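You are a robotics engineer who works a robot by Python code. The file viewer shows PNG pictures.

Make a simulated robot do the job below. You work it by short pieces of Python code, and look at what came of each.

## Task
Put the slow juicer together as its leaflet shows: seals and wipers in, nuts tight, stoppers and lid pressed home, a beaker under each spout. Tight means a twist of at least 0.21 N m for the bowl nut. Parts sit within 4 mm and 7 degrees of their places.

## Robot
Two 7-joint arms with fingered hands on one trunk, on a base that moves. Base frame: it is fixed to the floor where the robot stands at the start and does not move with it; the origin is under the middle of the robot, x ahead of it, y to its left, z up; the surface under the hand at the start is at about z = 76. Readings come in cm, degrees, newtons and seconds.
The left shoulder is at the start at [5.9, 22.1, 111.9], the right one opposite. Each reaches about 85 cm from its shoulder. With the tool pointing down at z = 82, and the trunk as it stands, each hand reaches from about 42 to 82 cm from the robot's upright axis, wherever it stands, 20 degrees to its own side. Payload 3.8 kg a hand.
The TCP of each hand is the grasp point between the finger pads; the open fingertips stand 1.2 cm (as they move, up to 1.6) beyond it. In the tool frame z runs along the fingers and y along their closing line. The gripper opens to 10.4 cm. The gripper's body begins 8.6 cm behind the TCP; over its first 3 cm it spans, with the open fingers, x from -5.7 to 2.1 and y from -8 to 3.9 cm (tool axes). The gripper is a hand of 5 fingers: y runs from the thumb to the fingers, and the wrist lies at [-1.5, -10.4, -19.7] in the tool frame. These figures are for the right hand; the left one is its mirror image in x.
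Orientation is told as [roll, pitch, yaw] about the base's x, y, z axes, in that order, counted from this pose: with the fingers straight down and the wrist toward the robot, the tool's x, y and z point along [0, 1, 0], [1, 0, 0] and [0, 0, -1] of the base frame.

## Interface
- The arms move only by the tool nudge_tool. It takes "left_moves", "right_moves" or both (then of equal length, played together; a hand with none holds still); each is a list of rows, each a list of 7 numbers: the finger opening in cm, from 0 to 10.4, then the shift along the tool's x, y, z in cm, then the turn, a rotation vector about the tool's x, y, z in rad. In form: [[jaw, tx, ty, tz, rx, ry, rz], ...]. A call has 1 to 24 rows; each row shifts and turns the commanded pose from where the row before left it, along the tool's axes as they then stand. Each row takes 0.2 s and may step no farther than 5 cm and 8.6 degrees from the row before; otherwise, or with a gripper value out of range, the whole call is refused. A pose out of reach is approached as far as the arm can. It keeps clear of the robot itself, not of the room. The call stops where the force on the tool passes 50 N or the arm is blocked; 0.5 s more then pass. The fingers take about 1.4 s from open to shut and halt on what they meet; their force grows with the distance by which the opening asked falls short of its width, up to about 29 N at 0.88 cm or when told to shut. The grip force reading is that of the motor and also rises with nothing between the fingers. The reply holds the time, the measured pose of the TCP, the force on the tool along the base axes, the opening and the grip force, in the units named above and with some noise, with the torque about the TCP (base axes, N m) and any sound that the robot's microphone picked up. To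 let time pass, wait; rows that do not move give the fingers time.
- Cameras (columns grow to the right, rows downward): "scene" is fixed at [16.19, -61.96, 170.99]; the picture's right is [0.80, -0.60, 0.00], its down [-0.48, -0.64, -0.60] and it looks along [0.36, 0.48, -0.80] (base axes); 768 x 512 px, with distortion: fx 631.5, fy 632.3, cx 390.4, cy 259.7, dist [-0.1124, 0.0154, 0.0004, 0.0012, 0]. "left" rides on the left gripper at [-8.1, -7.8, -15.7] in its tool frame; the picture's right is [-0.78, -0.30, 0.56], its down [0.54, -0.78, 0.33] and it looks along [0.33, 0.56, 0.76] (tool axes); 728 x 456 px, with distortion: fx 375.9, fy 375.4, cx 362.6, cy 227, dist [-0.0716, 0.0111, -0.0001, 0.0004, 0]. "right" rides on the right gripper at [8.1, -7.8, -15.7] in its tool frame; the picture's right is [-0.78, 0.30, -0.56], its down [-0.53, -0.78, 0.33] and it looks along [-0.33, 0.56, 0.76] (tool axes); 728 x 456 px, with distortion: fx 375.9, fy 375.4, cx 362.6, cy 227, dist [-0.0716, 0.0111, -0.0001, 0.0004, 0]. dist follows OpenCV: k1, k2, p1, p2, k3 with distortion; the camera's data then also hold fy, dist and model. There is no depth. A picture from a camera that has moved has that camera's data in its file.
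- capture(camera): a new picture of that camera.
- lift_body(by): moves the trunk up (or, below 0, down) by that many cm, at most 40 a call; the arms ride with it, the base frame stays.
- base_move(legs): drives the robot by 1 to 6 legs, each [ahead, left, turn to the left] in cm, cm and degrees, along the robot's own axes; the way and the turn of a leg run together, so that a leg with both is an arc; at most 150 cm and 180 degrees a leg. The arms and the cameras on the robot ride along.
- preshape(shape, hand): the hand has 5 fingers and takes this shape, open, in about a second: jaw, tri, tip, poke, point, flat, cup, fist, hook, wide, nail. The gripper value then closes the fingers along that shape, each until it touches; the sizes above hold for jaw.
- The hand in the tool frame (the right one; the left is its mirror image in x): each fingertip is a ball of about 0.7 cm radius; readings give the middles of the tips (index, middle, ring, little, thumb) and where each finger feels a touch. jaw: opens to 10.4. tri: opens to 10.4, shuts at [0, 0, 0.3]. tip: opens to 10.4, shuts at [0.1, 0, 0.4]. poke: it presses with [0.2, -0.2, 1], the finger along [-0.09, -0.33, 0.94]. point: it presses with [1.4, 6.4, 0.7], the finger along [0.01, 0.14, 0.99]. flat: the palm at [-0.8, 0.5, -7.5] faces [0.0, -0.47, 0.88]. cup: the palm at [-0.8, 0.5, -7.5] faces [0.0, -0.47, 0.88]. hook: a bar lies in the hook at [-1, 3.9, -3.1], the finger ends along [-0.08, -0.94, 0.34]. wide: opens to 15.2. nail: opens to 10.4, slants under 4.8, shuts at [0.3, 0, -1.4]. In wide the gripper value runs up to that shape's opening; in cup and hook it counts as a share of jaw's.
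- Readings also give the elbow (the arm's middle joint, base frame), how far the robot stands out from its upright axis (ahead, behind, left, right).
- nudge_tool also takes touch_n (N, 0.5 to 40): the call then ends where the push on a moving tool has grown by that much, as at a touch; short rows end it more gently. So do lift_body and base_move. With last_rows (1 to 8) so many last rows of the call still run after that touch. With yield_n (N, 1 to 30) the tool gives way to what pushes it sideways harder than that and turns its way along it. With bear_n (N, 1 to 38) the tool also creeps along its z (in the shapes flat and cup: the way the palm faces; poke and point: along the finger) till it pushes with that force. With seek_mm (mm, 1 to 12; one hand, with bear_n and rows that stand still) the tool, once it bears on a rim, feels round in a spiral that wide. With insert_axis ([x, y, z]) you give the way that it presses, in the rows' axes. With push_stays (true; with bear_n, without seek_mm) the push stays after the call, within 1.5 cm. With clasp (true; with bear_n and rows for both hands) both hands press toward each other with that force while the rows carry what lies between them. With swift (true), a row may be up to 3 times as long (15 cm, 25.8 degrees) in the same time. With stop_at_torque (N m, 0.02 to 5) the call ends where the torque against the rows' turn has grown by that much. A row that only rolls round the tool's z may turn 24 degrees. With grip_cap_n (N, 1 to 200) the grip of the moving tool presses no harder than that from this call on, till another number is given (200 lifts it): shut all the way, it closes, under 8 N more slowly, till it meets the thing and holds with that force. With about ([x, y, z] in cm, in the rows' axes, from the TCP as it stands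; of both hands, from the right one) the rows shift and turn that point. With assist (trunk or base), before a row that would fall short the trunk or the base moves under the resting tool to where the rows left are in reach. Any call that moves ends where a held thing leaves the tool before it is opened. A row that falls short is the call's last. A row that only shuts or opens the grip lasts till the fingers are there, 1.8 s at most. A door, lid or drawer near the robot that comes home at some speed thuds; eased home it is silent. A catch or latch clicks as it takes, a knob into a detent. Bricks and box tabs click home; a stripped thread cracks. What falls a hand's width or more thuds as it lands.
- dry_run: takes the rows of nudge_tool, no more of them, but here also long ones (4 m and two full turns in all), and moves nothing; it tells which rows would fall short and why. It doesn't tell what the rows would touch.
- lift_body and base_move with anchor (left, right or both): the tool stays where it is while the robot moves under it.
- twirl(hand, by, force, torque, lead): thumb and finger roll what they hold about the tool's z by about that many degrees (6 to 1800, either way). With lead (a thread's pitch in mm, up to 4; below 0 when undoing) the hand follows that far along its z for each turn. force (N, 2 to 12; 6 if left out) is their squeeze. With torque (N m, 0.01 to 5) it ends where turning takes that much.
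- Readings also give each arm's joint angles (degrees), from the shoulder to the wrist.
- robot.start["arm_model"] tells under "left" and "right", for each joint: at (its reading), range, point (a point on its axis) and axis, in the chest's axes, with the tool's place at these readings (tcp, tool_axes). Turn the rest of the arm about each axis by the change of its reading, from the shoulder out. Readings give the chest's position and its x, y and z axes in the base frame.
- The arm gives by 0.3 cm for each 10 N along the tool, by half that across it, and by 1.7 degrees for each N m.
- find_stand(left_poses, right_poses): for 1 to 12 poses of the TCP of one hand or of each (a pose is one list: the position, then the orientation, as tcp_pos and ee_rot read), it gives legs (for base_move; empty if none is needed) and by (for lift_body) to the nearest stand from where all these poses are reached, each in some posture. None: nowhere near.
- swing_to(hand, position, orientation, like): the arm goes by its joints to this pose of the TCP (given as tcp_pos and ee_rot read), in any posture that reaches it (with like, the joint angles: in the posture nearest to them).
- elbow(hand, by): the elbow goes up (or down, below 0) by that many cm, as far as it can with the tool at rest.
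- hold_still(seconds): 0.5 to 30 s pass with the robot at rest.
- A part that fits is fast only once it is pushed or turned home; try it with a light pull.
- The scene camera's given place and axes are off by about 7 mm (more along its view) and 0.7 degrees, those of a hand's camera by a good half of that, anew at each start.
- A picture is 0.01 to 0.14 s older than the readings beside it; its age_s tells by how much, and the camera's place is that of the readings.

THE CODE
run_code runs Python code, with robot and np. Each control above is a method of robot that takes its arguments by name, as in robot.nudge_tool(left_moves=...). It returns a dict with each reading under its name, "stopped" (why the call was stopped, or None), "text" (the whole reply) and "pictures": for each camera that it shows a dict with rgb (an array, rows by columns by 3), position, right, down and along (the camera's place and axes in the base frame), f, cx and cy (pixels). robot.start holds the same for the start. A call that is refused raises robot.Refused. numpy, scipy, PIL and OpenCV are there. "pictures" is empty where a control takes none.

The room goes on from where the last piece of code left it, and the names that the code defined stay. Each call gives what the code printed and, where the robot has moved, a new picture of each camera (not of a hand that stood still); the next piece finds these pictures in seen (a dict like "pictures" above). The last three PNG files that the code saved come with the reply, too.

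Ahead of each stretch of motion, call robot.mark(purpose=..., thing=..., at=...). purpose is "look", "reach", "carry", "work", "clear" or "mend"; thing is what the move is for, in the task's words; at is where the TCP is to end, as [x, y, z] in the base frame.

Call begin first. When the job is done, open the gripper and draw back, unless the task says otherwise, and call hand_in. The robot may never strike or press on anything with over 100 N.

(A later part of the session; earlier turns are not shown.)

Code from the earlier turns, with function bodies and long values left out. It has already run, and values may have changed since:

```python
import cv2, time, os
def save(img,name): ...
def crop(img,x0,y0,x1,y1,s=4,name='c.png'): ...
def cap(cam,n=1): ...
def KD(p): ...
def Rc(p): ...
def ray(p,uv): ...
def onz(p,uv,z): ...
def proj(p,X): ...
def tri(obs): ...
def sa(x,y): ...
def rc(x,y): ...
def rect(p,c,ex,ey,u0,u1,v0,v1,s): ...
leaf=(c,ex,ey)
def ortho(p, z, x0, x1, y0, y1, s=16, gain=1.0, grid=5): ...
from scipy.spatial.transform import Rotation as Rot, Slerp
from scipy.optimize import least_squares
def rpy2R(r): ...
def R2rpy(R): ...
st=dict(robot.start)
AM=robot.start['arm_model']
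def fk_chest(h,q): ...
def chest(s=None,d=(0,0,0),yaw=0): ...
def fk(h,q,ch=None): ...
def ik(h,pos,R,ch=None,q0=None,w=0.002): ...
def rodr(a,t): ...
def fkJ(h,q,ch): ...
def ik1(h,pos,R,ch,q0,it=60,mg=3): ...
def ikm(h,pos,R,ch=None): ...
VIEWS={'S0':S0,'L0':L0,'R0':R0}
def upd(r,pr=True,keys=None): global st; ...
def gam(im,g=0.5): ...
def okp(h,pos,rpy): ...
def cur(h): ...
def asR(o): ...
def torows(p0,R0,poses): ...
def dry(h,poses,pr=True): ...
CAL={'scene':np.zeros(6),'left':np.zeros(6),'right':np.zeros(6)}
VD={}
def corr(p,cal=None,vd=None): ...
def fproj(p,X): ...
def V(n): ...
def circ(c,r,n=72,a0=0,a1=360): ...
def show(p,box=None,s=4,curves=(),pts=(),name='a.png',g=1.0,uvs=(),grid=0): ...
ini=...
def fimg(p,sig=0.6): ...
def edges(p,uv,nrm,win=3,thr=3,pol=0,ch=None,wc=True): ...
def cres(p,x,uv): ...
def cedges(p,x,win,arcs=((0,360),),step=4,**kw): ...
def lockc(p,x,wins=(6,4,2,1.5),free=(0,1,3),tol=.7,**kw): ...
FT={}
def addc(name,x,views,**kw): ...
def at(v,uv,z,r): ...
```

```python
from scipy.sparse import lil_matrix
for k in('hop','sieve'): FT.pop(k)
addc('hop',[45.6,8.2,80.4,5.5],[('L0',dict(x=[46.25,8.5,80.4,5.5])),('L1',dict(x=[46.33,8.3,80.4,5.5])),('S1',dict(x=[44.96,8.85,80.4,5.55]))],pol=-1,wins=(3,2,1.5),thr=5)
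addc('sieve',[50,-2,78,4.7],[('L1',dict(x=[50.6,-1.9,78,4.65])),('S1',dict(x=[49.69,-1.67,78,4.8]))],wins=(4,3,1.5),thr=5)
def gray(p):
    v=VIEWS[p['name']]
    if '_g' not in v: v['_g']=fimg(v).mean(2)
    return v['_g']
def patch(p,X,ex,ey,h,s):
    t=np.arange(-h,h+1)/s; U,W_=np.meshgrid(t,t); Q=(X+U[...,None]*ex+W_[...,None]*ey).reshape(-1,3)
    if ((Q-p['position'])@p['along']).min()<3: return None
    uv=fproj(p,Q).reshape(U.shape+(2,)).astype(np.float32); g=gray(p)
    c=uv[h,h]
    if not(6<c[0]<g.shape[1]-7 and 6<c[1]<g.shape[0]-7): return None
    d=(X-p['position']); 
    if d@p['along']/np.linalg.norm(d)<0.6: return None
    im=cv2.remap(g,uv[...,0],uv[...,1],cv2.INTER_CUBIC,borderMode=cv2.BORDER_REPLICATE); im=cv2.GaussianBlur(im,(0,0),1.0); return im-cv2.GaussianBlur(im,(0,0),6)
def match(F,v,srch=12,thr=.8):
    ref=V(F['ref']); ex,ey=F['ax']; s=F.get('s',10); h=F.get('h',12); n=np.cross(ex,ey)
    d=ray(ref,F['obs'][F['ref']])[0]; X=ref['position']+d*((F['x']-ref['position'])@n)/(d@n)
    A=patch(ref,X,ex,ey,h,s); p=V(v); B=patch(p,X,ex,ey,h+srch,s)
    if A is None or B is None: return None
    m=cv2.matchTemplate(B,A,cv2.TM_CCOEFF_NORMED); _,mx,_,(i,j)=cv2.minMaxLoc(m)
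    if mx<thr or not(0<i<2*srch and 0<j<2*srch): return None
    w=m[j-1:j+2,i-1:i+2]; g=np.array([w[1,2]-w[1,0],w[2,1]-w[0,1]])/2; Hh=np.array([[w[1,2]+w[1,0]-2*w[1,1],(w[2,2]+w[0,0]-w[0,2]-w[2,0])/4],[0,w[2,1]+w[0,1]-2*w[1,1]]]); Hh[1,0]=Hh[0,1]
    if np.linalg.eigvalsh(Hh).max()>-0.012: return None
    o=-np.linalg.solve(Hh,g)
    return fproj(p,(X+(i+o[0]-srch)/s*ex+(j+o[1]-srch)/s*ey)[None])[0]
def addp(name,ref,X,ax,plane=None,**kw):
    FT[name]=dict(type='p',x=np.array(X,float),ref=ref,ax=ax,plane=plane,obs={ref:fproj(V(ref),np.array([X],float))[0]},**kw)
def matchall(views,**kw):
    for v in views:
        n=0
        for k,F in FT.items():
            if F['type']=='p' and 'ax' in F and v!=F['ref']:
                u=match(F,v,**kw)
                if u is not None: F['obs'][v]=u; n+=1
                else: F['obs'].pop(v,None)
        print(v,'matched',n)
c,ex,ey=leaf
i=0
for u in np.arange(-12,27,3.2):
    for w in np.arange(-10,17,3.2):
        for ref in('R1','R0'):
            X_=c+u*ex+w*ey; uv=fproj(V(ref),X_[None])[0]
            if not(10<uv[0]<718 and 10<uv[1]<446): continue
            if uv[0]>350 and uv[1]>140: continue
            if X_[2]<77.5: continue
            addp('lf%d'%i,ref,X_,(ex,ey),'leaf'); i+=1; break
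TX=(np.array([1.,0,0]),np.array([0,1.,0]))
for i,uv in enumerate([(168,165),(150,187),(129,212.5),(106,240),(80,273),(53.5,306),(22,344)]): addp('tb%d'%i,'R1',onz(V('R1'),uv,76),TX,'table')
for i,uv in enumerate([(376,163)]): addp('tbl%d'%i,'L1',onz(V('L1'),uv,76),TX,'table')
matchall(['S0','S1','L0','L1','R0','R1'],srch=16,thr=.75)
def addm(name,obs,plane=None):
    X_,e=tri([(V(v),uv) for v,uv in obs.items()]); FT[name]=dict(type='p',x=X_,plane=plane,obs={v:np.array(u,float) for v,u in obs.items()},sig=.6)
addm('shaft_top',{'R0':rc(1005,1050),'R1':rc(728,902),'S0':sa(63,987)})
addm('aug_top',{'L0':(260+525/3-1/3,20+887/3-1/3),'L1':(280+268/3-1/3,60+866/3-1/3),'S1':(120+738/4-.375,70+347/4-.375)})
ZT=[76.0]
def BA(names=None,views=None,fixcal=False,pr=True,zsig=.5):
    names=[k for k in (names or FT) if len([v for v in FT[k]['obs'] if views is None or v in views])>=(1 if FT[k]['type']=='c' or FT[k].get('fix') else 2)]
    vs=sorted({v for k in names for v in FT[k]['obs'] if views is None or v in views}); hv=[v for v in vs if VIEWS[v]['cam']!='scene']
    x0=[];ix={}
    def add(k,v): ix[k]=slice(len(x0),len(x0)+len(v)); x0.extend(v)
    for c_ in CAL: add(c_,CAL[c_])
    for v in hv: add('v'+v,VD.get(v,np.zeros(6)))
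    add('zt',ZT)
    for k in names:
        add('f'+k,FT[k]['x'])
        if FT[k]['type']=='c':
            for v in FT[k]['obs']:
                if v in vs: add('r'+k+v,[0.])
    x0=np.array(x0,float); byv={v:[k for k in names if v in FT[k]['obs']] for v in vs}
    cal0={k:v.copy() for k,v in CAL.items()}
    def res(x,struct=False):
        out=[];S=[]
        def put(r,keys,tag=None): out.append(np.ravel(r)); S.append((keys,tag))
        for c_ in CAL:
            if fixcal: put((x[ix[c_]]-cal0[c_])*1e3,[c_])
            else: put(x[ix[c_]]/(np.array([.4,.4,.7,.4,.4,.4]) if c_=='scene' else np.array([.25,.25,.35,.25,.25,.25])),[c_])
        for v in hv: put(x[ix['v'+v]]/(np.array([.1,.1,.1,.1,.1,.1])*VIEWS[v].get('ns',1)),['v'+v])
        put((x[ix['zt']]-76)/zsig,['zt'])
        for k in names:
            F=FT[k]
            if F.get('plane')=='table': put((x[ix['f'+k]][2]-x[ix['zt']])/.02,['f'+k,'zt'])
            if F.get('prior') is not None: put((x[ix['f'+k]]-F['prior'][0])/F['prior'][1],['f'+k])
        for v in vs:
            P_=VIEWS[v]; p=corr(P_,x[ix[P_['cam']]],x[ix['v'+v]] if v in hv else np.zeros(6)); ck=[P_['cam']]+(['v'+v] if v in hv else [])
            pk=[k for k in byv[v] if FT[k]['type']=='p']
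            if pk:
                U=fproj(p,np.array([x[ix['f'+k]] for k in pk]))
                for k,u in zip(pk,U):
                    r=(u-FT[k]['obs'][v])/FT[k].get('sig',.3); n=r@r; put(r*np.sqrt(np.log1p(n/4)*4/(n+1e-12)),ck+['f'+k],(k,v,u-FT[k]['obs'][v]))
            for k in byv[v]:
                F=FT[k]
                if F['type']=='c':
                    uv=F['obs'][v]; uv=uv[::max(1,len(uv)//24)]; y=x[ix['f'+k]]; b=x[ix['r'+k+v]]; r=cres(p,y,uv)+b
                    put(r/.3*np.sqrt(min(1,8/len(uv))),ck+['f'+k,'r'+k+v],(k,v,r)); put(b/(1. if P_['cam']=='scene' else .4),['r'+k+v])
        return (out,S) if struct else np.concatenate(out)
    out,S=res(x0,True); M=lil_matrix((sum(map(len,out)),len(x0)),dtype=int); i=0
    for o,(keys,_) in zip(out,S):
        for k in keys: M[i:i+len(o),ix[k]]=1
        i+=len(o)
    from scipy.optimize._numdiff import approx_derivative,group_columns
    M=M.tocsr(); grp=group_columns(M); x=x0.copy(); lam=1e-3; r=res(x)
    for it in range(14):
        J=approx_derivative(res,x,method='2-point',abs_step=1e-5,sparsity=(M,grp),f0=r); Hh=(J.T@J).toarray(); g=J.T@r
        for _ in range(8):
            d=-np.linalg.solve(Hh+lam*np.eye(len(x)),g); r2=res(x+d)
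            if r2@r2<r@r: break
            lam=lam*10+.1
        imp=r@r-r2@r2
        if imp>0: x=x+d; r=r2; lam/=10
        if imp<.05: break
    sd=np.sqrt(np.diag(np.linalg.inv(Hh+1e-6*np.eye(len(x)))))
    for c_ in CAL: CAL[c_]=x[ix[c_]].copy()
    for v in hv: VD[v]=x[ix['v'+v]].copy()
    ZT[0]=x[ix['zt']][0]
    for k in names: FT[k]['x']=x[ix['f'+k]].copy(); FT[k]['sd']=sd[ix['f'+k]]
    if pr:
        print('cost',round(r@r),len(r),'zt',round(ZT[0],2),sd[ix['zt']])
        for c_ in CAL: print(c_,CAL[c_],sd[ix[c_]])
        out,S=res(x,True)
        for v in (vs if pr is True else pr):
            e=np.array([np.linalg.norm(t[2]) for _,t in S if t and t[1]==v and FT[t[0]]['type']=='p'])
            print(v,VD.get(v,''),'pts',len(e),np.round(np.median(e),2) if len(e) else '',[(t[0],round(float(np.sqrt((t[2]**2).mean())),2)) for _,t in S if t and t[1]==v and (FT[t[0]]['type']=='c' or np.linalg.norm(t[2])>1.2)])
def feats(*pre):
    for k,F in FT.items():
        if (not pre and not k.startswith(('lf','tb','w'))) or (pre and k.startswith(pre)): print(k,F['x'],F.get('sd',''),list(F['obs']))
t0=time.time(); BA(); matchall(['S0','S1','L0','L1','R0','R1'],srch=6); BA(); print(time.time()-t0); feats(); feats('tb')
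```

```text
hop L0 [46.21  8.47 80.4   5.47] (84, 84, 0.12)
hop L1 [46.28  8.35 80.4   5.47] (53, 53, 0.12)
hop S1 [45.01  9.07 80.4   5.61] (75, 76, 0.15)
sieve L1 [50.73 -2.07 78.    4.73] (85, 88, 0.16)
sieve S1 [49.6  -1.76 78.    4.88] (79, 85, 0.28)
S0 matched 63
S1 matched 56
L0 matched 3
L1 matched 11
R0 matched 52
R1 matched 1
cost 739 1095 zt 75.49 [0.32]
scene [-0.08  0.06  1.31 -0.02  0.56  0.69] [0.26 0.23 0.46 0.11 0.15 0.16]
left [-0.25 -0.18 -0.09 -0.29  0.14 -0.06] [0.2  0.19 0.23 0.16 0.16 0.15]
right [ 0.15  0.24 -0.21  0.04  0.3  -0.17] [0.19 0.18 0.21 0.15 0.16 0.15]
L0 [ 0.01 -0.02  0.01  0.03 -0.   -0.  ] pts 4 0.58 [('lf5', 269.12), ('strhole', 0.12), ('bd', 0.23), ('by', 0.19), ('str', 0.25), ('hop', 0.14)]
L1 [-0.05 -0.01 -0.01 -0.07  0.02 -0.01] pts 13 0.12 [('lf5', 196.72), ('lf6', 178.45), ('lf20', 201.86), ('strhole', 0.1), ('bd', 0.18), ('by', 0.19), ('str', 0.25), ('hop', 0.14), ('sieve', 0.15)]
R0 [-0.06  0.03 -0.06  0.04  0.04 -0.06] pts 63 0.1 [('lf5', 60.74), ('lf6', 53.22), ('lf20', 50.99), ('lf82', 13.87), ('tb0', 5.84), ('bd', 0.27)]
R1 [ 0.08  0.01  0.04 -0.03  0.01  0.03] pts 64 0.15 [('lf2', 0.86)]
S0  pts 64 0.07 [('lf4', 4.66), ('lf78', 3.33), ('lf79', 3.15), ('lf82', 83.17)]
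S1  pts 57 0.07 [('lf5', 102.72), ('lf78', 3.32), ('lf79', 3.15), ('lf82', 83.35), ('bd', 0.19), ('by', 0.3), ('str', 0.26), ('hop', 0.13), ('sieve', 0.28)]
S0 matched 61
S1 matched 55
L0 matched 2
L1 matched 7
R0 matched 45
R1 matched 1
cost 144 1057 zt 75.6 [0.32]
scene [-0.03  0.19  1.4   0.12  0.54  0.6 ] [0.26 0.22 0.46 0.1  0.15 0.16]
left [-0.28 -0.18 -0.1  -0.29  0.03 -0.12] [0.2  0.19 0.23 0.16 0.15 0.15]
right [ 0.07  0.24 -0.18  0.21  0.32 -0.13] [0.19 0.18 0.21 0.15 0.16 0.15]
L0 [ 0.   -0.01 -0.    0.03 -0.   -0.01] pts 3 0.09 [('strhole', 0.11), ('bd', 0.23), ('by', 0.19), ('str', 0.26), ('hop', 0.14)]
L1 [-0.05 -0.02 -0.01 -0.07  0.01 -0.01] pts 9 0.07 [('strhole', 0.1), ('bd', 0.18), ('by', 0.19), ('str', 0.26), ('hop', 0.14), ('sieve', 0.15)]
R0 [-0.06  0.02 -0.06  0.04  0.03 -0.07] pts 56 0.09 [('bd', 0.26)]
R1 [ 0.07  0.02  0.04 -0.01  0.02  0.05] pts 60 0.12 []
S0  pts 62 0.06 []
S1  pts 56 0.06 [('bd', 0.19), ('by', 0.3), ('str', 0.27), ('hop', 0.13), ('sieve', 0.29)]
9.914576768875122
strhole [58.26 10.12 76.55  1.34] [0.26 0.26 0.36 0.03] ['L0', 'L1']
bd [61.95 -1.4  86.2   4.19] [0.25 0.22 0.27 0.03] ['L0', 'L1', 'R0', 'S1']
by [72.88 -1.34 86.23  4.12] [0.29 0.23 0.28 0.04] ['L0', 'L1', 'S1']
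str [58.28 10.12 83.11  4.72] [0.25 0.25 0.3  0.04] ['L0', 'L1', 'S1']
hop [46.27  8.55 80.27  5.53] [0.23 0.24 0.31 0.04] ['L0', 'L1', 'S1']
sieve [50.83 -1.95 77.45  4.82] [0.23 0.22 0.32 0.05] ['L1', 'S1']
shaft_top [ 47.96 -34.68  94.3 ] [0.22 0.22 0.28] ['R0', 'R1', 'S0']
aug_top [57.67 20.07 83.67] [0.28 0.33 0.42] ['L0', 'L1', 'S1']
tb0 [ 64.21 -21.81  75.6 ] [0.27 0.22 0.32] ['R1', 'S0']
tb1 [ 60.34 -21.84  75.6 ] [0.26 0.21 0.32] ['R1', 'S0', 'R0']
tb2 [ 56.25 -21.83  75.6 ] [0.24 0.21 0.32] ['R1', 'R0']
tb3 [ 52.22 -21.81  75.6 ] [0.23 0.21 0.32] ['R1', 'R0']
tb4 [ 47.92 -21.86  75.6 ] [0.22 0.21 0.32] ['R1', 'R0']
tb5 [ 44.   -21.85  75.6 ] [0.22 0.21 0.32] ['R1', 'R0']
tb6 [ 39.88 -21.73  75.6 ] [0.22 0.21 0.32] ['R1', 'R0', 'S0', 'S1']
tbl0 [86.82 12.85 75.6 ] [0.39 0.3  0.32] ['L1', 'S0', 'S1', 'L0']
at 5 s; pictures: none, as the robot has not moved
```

```python
MNT={'left':np.array([-8.1,-7.8,-15.7]),'right':np.array([8.1,-7.8,-15.7])}
_m=np.array([[-0.7760,-0.2980,0.5560],[0.5360,-0.7760,0.3320],[0.3325,0.5558,0.7618]]); u_,s_,vt_=np.linalg.svd(_m); _m=u_@vt_
MR={'left':_m,'right':np.array([[_m[0,0],-_m[0,1],-_m[0,2]],[-_m[1,0],_m[1,1],_m[1,2]],[-_m[2,0],_m[2,1],_m[2,2]]])}
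def camat(h,pos,R):
    R=asR(R); q={k:v for k,v in VIEWS['L1' if h=='left' else 'R1'].items() if k not in('name','_f','_g')}; q['position']=np.array(pos)+R@MNT[h]; q['right'],q['down'],q['along']=MR[h]@R.T; return corr(q)
def tcpof(p):
    "TCP pose that belongs to a hand picture (with its per-view correction)"
    P_=VIEWS.get(p.get('name'),p); q=corr(P_,np.zeros(6)); R=Rc(q).T@MR[p['cam']]; return q['position']-R@MNT[p['cam']],R
EST={h:cur(h) for h in('left','right')}; JAW={'left':10.4,'right':10.4}
def dense(h,wps,blend=6,start=None):
    p0,R0=start or EST[h]; W=[(p0,R0,JAW[h])]
    for w in wps:
        p=np.array(w[0],float); R=asR(w[1]) if len(w)>1 and w[1] is not None else W[-1][1]; j=w[2] if len(w)>2 and w[2] is not None else W[-1][2]; W.append((p,R,j))
    n=len(W)-1; L=[max(np.linalg.norm(W[i+1][0]-W[i][0]),np.degrees(Rot.from_matrix(W[i][1].T@W[i+1][1]).magnitude())*.56,1e-3) for i in range(n)]; S=np.r_[0,np.cumsum(L)]
    def lin(s):
        i=min(max(np.searchsorted(S,s)-1,0),n-1); t=(s-S[i])/L[i]; a,b=W[i],W[i+1]
        return a[0]+(b[0]-a[0])*t,a[1]@Rot.from_rotvec(Rot.from_matrix(a[1].T@b[1]).as_rotvec()*t).as_matrix(),a[2]+(b[2]-a[2])*t
    def mix(a,b,t): return a[0]+(b[0]-a[0])*t,a[1]@Rot.from_rotvec(Rot.from_matrix(a[1].T@b[1]).as_rotvec()*t).as_matrix(),a[2]+(b[2]-a[2])*t
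    def f(s):
        for i in range(1,n):
            b=min(blend,L[i-1]*.45,L[i]*.45)
            if abs(s-S[i])<b:
                t=(s-S[i]+b)/(2*b); return mix(mix(lin(S[i]-b),W[i],t),mix(W[i],lin(S[i]+b),t),t)
        return lin(s)
    return f,S[-1]
def prof(n):
    v=np.minimum(np.minimum(np.arange(1,n+1)/2.2,np.arange(n,0,-1)/3.0),1.0); return np.cumsum(v)/v.sum(),v.sum()/v.max()
def plan(paths,v=4.2,blend=6,n=None):
    D={h:dense(h,w,blend) for h,w in paths.items()}; Lm=max(d[1] for d in D.values())
    if n is None:
        n=1
        while Lm/prof(n)[1]>v*(min(1,.25+n*.15)): n+=1
    s,_=prof(n); return {h:[f(t*L) for t in s] for h,(f,L) in D.items()}
NV=[2]
def snap(hs=('scene','left','right'),n=3):
    k=NV[0]; NV[0]+=1; out=[]
    for c_ in hs:
        p=cap(c_,n); p['cam']=c_; p['name']=c_[0].upper()+str(k); p['st']=dict(st); VIEWS[p['name']]=p; out.append(p['name'])
    print('views',out); return out
def meas(h):
    p=robot.capture(camera=h)['pictures'][h]; p['cam']=h; a,Ra=tcpof(p); b,Rb=cur(h)
    return (a+b)/2,Rot.from_matrix(np.array([Ra,Rb])).mean().as_matrix()
def brief(r,hs):
    for h in hs:
        print(h,'tcp',r[h+'_tcp_pos'],r[h+'_ee_rot'],'F',r[h+'_wrist_force'],'T',r[h+'_ft_torque'],'open',r[h+'_opening'],'grip',r[h+'_finger_force'],'q',r[h+'_joint angles'],'est',EST[h][0],R2rpy(EST[h][1]))
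    skip=('t:','left_','right_','trunk travel','robot x','stands out','chest ')
    for l in r['text'].split('\n'):
        if not l.startswith(skip) or 'touch' in l or 'mean' in l: print('  >',l)
def after(r,pred):
    upd(r,False)
    for h,(p,R) in pred.items():
        m,Rm=meas(h)
        if r['stopped'] or p is None or np.linalg.norm(m-p)>.45: EST[h]=(m,Rm)
        else: EST[h]=(p+(m-p)*.35,R@Rot.from_rotvec(Rot.from_matrix(R.T@Rm).as_rotvec()*.35).as_matrix())
def run(PP,dryrun=False,quiet=False,**kw):
    rows={h:torows(*EST[h],P_) for h,P_ in PP.items()}; n=len(next(iter(rows.values())))
    if dryrun:
        k=int(np.ceil(n/24)); sub={h:torows(*EST[h],P_[::-1][::k][::-1]) for h,P_ in PP.items()}
        r=robot.dry_run(**{h+'_moves':v for h,v in sub.items()}); print(n,'rows;',r['text'].split('\n')[0]); return r
    for i in range(0,n,24):
        r=robot.nudge_tool(**{h+'_moves':v[i:i+24] for h,v in rows.items()},**kw)
        if r['stopped']: break
    for h in PP: JAW[h]=PP[h][-1][2]
    after(r,{h:((P_[-1][0],P_[-1][1]) if not(set(kw)&{'bear_n','yield_n','seek_mm'}) else (None,None)) for h,P_ in PP.items()})
    if not quiet: brief(r,PP)
    return r
def go(left=None,right=None,v=4.2,blend=6,n=None,dryrun=False,**kw):
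    paths={h:w for h,w in(('left',left),('right',right)) if w is not None}
    return run(plan(paths,v,blend,n),dryrun,**kw)
addc('seal',[38,22,77.3,1.15],[('S1',dict(x=at('S1',(220,216),77.3,1.15)))],wins=(2,1.5),arcs=((-40,140),),step=12,ch=(1,-1,0),pol=-1); FT.pop('seal')
x,uv,q=lockc(V('S1'),at('S1',(220,219),76.5,7.5),wins=(3,2,1.5),ch=(0,1,0),pol=1); print('ring',x,q)
RP=(np.array([51,-56,100.]),65)
pc=camat('right',*RP); print(pc['position'])
show(pc,None,1.5,curves=[circ([48,-34.7,89.3],6.3),circ([48,-34.7,98],6.3),circ([48,-34.7,105],2),circ([38.3,-33.6,90],1.4),circ([57.5,-37,90],1.4)],name='a.png')
save(ortho(V('S1'),75.8,20,90,-90,-20,12,1.3),'b.png'); save(ortho(V('R1'),75.8,20,90,-90,-20,12,1.),'c.png')
go(left=[((40,20,97),-25,6),((38.4,21.6,85),-30,5)],right=[((46,-50,104),30),RP],dryrun=True)
```

```text
seal S1 [38.57 22.09 77.3   1.19] (14, 15, 0.17)
ring [38.75 22.45 76.5   7.49] (69, 88, 0.39)
[ 40.36 -59.94 115.8 ]
11 rows; every row is in reach
at 5 s; pictures: scene, a.png, b.png, c.png
```

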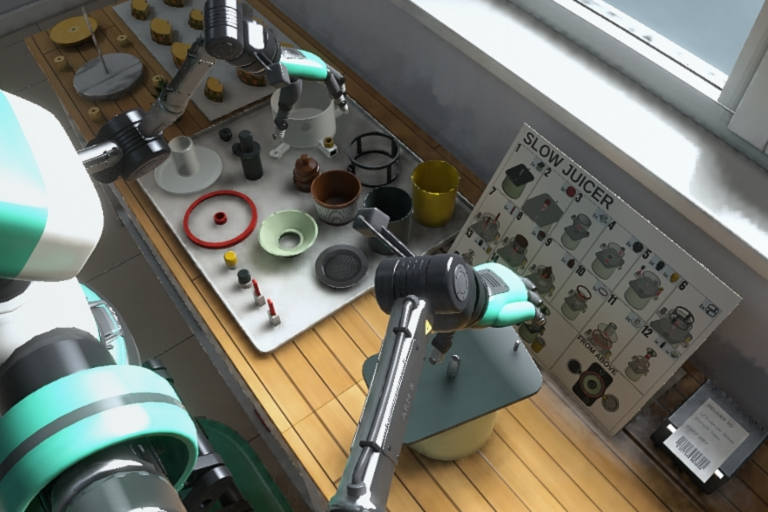

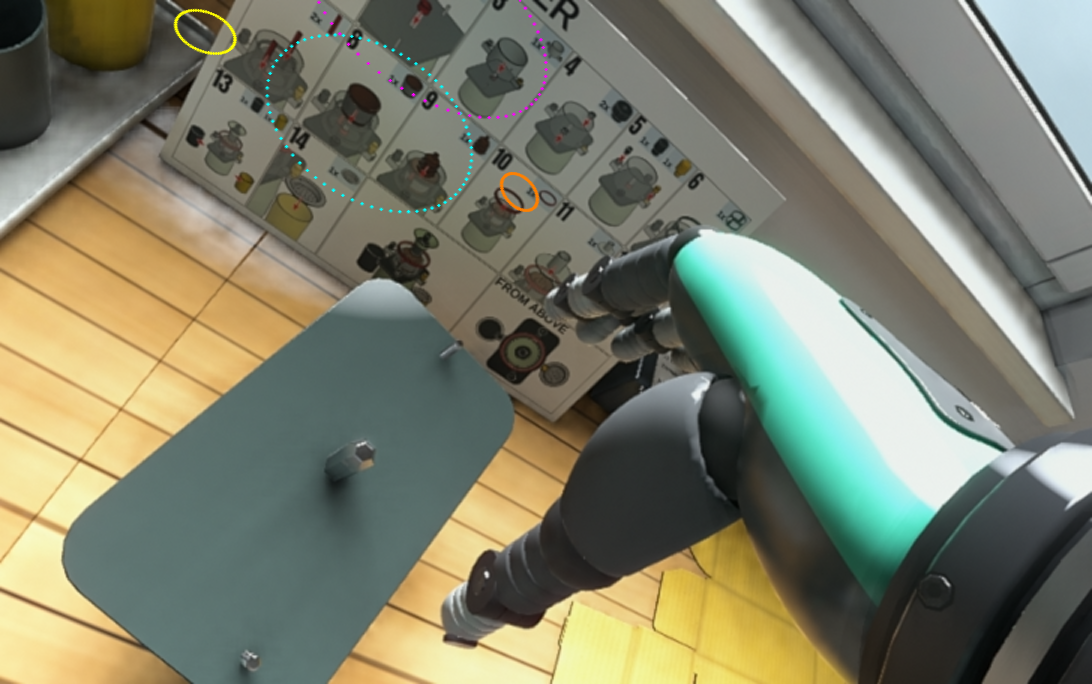

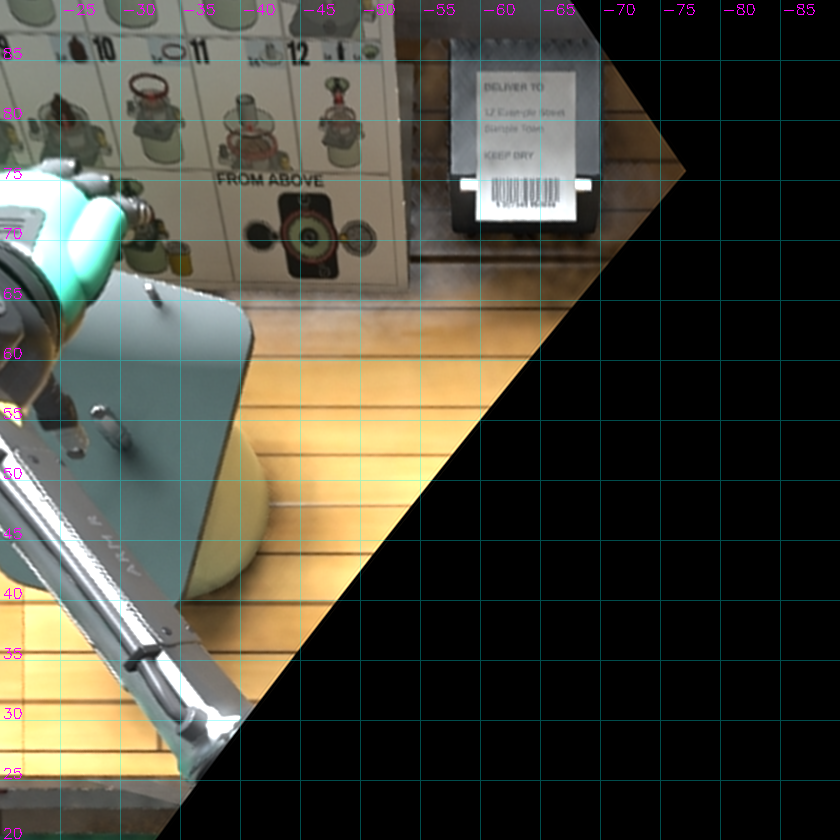

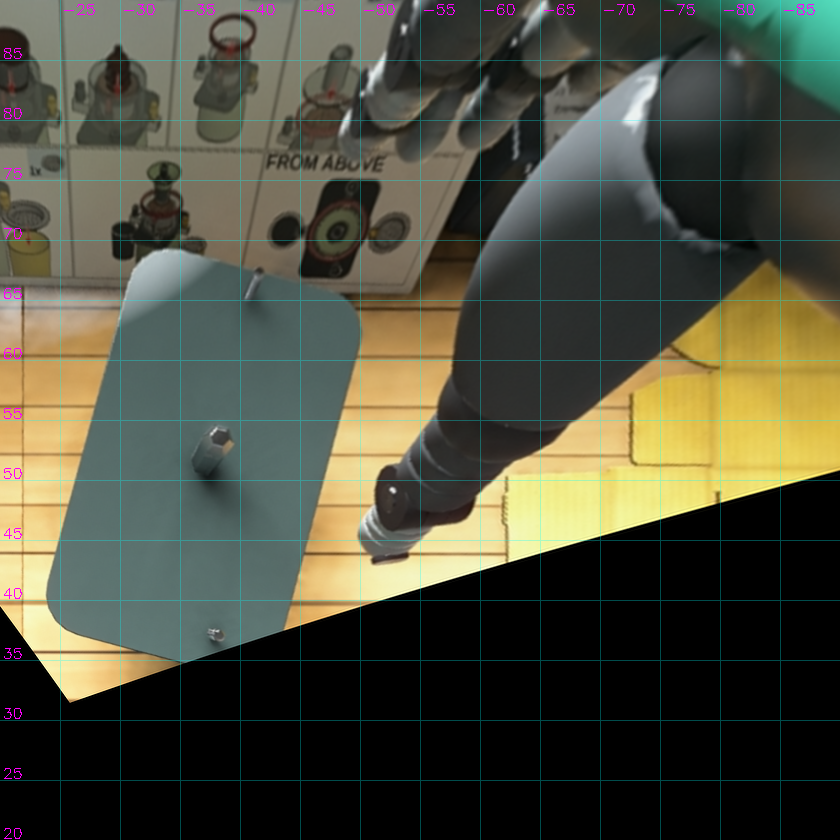

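```python
def lookpose(h,campos,tgt,pix,roll=0,x0=(-20,70)):
    def mk(v):
        R=rpy2R([roll,v[0],v[1]]); return np.array(campos,float)-R@MNT[h],R
    r=least_squares(lambda v:fproj(camat(h,*mk(v)),np.array([tgt],float))[0]-pix,x0); return mk(r.x)
for cp in([44,-60,117],[42,-58,118],[46,-60,115]):
    RP=lookpose('right',cp,[48,-34.7,97],np.array([225,170])); q,n=ik1('right',RP[0],RP[1],chest(),st['right_joint angles']); pts=fkJ('right',q,chest())[2]
    print(RP[0],R2rpy(RP[1]),'index',RP[0]+RP[1]@[.6,5.9,.3],q,n,'elbow',pts[3],'wrist',pts[5])
RP=lookpose('right',[43,-60,117],[48,-34.7,97],np.array([225,170])); pc=camat('right',*RP)
show(pc,None,1.2,curves=[circ([48,-34.7,89.3],6.3),circ([48,-34.7,98],6.3),circ([48,-34.7,105],2),circ([38.3,-33.6,90],1.4),circ([57.5,-37,90],1.4)],name='a.png')
r=go(left=[((41,19,97),-25,6),((38.6,21.9,85),-30,5)],right=[((48,-50,107),30),RP],dryrun=True)
```

```text
[ 54.4 -49.  105. ] [  0.   -20.39  78.97] index [ 54.88 -43.36 106.78] [-55.42 119.43  61.46  49.27 160.82 -93.92 -89.32] 0.010860703617402058 elbow [ 21.6  -54.94 117.63] wrist [ 52.67 -65.64 119.85]
[ 53.22 -48.71 105.32] [ -0.   -17.26  73.42] index [ 54.28 -43.05 106.79] [-40.51 114.98  46.05  61.99 161.   -84.61 -84.6 ] 0.0027242484484694797 elbow [ 18.22 -56.35 119.49] wrist [ 50.14 -64.3  121.06]
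[ 55.55 -47.68 103.61] [  0.   -23.04  83.52] index [ 55.58 -42.1  105.64] [-63.   123.22  68.45  43.68 161.   -97.61 -92.67] 0.466231626807176 elbow [ 23.73 -53.7  116.32] wrist [ 54.69 -64.8  117.96]
13 rows; every row is in reach
at 5 s; pictures: scene, a.png
```

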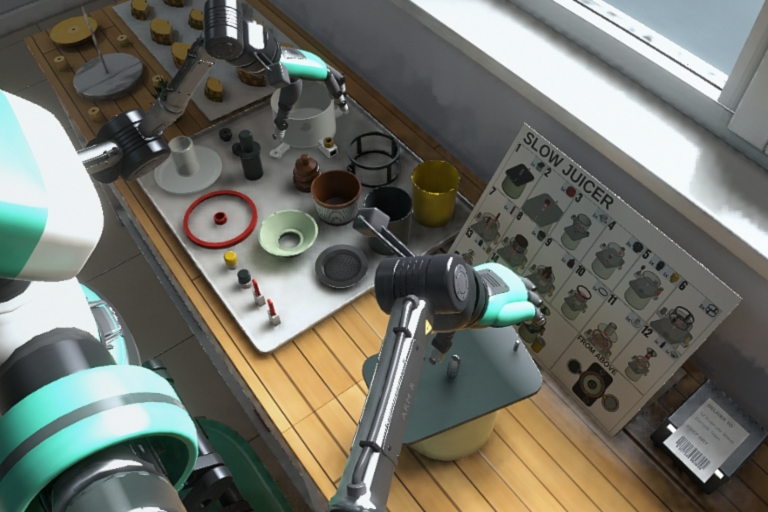

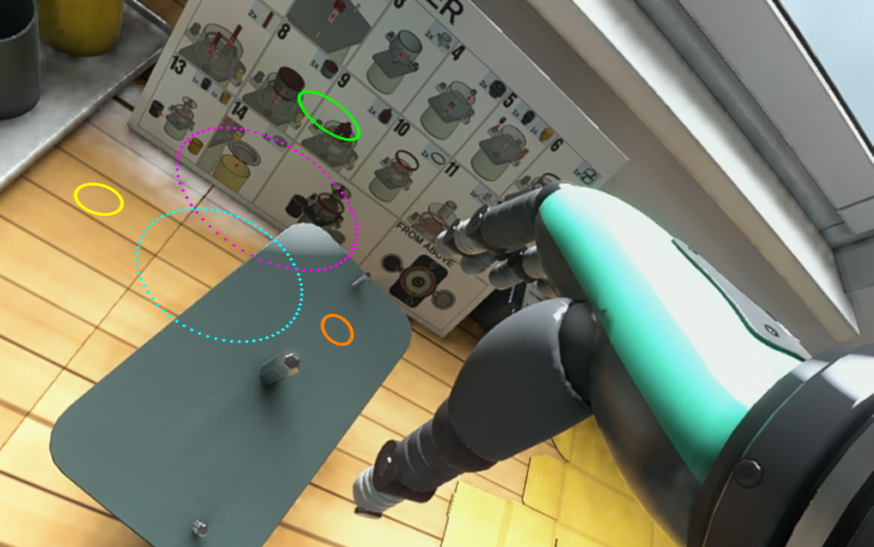

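```python
def postures(h,pos,R,ch=None,N=40,seed=0):
    rs=np.random.RandomState(seed); lo,hi=np.array(AM[h]['range']).T; out=[]; ch=ch or chest()
    for i in range(N):
        q,n=ik1(h,np.array(pos,float),asR(R),ch,lo+(hi-lo)*(.15+.7*rs.rand(7)),it=80)
        if n<.1: out.append((np.minimum(q-lo,hi-q).min(),q,fkJ(h,q,ch)[2][3]))
    return sorted(out,key=lambda t:-t[0])
RP=lookpose('right',[41,-64,115],[48,-34.7,96],np.array([235,175])); print(RP[0],R2rpy(RP[1]),'index',RP[0]+RP[1]@[.6,5.9,.3])
for m,q,e in postures('right',*RP)[:14]: print(round(m),q,e)
```

```text
[ 52.13 -52.41 104.29] [ -0.   -25.93  76.44] index [ 52.82 -46.98 106.6 ]
20 [-41.71 120.8   27.8   48.7    4.31  95.07  79.29] [ 20.19 -55.16 119.95]
19 [-38.46 125.51  14.61  48.6   14.58  95.86  74.84] [ 20.95 -54.12 121.52]
19 [-38.42 125.57  14.45  48.62  14.7   95.87  74.79] [ 20.96 -54.11 121.53]
19 [-37.91 126.85  11.3   48.63  17.38  96.19  73.64] [ 21.18 -53.8  121.91]
17 [111.11  67.73 -96.87  48.69 -25.79  97.53  92.25] [ 19.51 -56.69 114.31]
17 [106.82  67.79 -89.54  48.64 -29.06  98.22  93.55] [ 19.59 -56.7  113.66]
15 [-50.87 115.5   50.08  48.62  -9.65  95.4   85.43] [ 19.6  -56.16 117.46]
13 [-37.17 134.08  -4.32  48.7   32.    98.86  67.69] [ 22.68 -51.91 123.55]
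12 [ 86.13  64.87 -52.29  48.62 -46.57 103.03  99.83] [ 20.45 -56.23 110.28]
9 [ 79.45  61.85 -37.49  48.61 -54.98 105.98 102.31] [ 21.13 -55.68 108.81]
9 [ -37.21  130.34    3.46   48.58 -155.5   -97.34 -109.29] [ 21.87 -52.93 122.77]
8 [-38.34 139.03 -13.95  48.6   42.04 101.62  64.08] [ 23.93 -50.47 124.21]
6 [  75.72   58.95  -27.08   48.62  118.22 -108.61  -75.98] [ 21.79 -55.1  107.73]
6 [  75.18   58.36  -25.28   48.59  116.93 -109.13  -75.7 ] [ 21.93 -54.98 107.55]
at 5 s; pictures: none, as the robot has not moved
```

```python
RP=lookpose('right',[34,-60,115],[48,-34.7,96],np.array([235,175])); print(RP[0],R2rpy(RP[1]),'index',RP[0]+RP[1]@[.6,5.9,.3])
for m,q,e in postures('right',*RP,N=60)[:14]: print(round(m),q,e)
for s in ([60,40,-20,80,120,-90,-60],[50,40,0,80,100,-80,-40]): 
    q,n=ik1('right',*RP,chest(),s); print(q,n,fkJ('right',q,chest())[2][3])
q=np.array(st['right_joint angles'])
for p,R,j in plan({'right':[((48,-48,107),30),RP]})['right']:
    q,n=ik1('right',p,R,chest(),q); print(q,round(n,2),fkJ('right',q,chest())[2][3])
```

```text
[ 47.73 -51.98 104.04] [  0.   -24.87  60.93] index [ 49.86 -46.9  106.24]
42 [ 10.1  105.23  -7.58  80.45 -11.85  72.17  94.49] [  8.82 -59.06 119.28]
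42 [ 12.56 100.12  -4.45  80.46 -19.21  73.4   99.13] [  8.63 -59.57 117.02]
38 [-24.79  90.25  43.64  80.47 -32.91  77.3  107.4 ] [  8.91 -59.97 112.54]
38 [ 98.81  89.84 -79.73  80.5  -33.18  77.41 107.59] [  8.92 -59.97 112.44]
38 [ 95.66  89.81 -76.56  80.45 -33.21  77.43 107.58] [  8.93 -59.97 112.44]
38 [ 99.89  89.79 -80.79  80.42 -33.19  77.46 107.58] [  8.94 -59.97 112.45]
38 [ 80.48  89.79 -61.32  80.45 -33.29  77.46 107.63] [  8.94 -59.97 112.41]
37 [ 63.38  89.73 -44.12  80.45 -33.41  77.5  107.7 ] [  8.94 -59.97 112.37]
31 [  4.05 116.4  -14.23  80.45   4.8   71.54  83.77] [ 10.02 -57.26 123.95]
29 [  3.3  117.78 -15.11  80.49   6.91  71.64  82.41] [ 10.24 -56.97 124.49]
28 [ 27.91  74.87   7.56  80.47 -52.3   86.62 117.6 ] [ 10.94 -59.07 105.99]
28 [  2.36 119.43 -16.12  80.5    9.39  71.86  80.82] [ 10.52 -56.62 125.12]
27 [ 28.83  73.16   8.55  80.44 125.66 -87.88 -61.47] [ 11.29 -58.86 105.32]
26 [ 29.55  71.79   9.36  80.44 124.01 -88.91 -60.76] [ 11.58 -58.67 104.79]
[ 28.74  73.37   8.41  80.43 125.9  -87.74 -61.58] 0.0009165583830499242 [ 11.25 -58.88 105.4 ]
[ 36.89  58.65  17.3   80.48 108.62 -99.76 -55.38] 0.014583049926061993 [ 14.99 -56.17 100.39]
[  7.39 111.11  19.68 121.65  94.93 -61.98  38.19] 0.0 [  9.2  -57.66 123.29]
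[ 10.15 104.84  17.88 117.98  97.42 -64.1   24.19] 0.01 [  8.69 -58.77 120.35]
[ 11.96  99.71  17.21 112.82 101.22 -66.97   9.16] 0.01 [  8.53 -59.42 117.86]
[ 12.31  96.6   17.46 107.14 105.9  -69.47  -4.91] 0.01 [  8.56 -59.69 116.33]
[ 12.73  93.28  17.73 102.44 109.93 -71.58 -16.87] 0.01 [  8.6  -59.88 114.68]
[ 13.78  88.72  18.02  98.85 112.91 -73.78 -26.9 ] 0.01 [  8.7  -59.99 112.43]
[ 14.87  83.77  18.49  95.61 115.74 -76.13 -35.93] 0.01 [  8.9  -59.91 109.99]
[ 16.31  80.96  17.21  91.45 120.49 -78.14 -45.44] 0.0 [  9.14 -59.76 108.59]
[ 19.56  79.55  13.08  86.41 126.34 -80.55 -55.14] 0.0 [  9.53 -59.62 107.89]
[ 23.75  78.66   8.33  82.53 130.02 -82.92 -61.33] 0.0 [ 10.03 -59.49 107.51]
[ 26.5   77.76   5.81  80.45 131.22 -84.62 -64.06] 0.0 [ 10.42 -59.38 107.16]
at 5 s; pictures: none, as the robot has not moved
```

```python
robot.mark(purpose='reach',thing='shaft seal',at=[38.6,21.9,84])
upd(robot.preshape(shape='tri',hand='left'),False)
r=go(left=[((41,19,97),-25,6),((38.6,21.9,84),-30,4.6)],right=[((48,-48,107),30,7),(RP[0],RP[1],4)])
print(st['left_fingertips'],st['chest position'])
snap()
```

```text
left tcp [38.55, 21.78, 83.95] [-0.3, -0.2, -29.8] F [-0.4, -0.5, 0.2] T [0.01, 0.01, -0.01] open 4.55 grip 0.1 q [-14.3, 43.5, 26.5, 134.6, 63.2, -77.4, -13.0] est [38.58 21.87 83.94] [ -0.1   -0.06 -29.94]
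right tcp [47.6, -52.12, 104.06] [0.0, -24.8, 61.1] F [-0.6, 0.0, 0.3] T [0.0, -0.01, 0.0] open 3.92 grip 0.1 q [26.4, 80.6, 3.8, 79.9, 134.5, -83.7, -65.6] est [ 47.71 -52.04 104.02] [  0.01 -24.84  60.95]
  > left joints allow a turn about the tool's z of: [190.0, -30.0]
  > right joints allow a turn about the tool's z of: [250.0, -40.0]
  > stops so far: 1
[[-0.79, 2.94, 0.43], [0.93, 3.03, 0.42], [2.46, -0.67, -5.49], [3.56, -0.85, -6.2], [-0.02, -3.1, 0.29]] [2.07, -8.63, 112.32]
views ['S2', 'L2', 'R2']
at 9 s; pictures: scene, right, left
```

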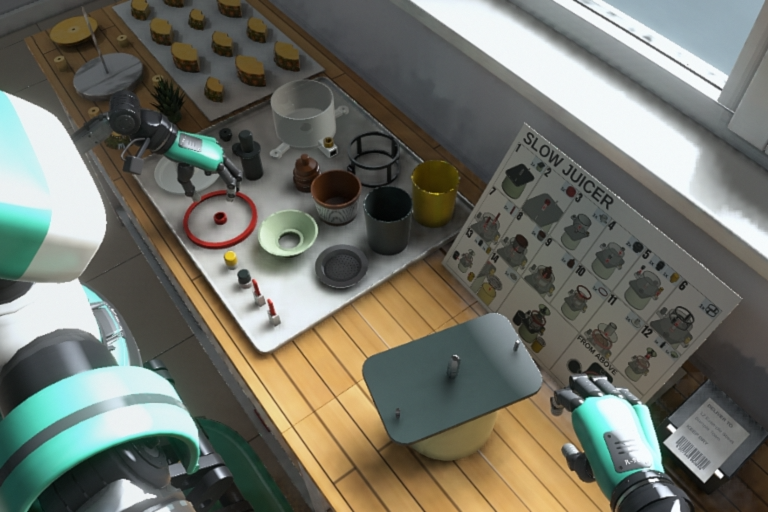

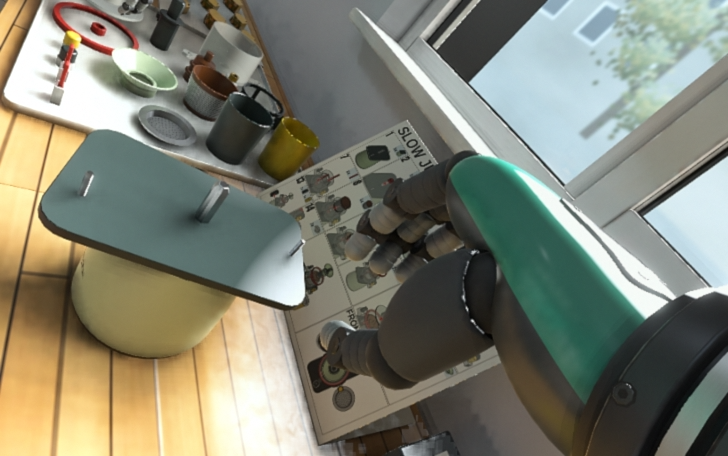

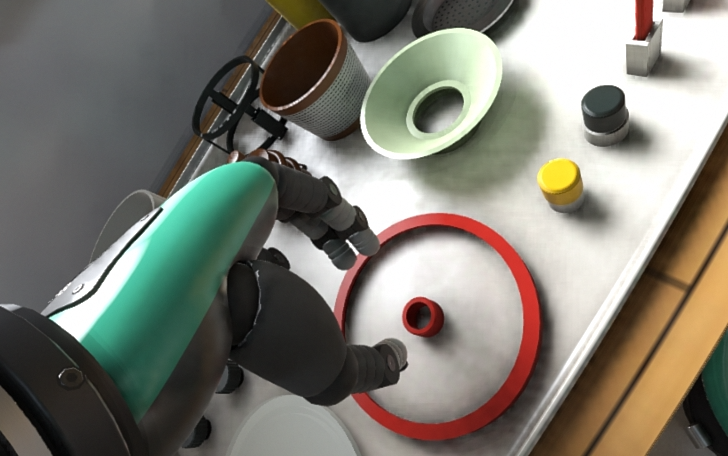

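```python
def ball(p,X,r,n=24):
    d=X-p['position']; d/=np.linalg.norm(d); a=np.cross(d,[0,0,1.]); a/=np.linalg.norm(a); b=np.cross(d,a); t=np.linspace(0,2*np.pi,n,endpoint=False)
    return X+r*(np.cos(t)[:,None]*a+np.sin(t)[:,None]*b)
def tips(v):
    P_=VIEWS[v]; p,R=tcpof(P_); return p+np.array(P_['st'][P_['cam']+'_fingertips'])@R.T
def box(p,X,r):
    X=np.array(X,float); u=fproj(p,X[None])[0]; k=r*p['f']/((X-p['position'])@p['along']); return (u[0]-k,u[1]-k,u[0]+k,u[1]+k)
p=V('L2')
show(p,(300,190,560,450),5,curves=[ball(p,t,.7) for t in tips('L2')[[0,1,4]]],name='a.png',g=.7,grid=20)
show(p,(180,0,728,240),2.6,curves=[circ(FT[k]['x'][:3],FT[k]['x'][3]) for k in('hop','str','sieve')],name='b.png',g=.7,grid=20)
show(V('R2'),(0,0,340,340),4,curves=[circ(FT[k]['x'][:3],FT[k]['x'][3],36) for k in('hop','str','sieve','bd','by')],pts=[FT['shaft_top']['x']],name='c.png',g=.7,grid=20)
```

```text
at 9 s; pictures: a.png, b.png, c.png
```

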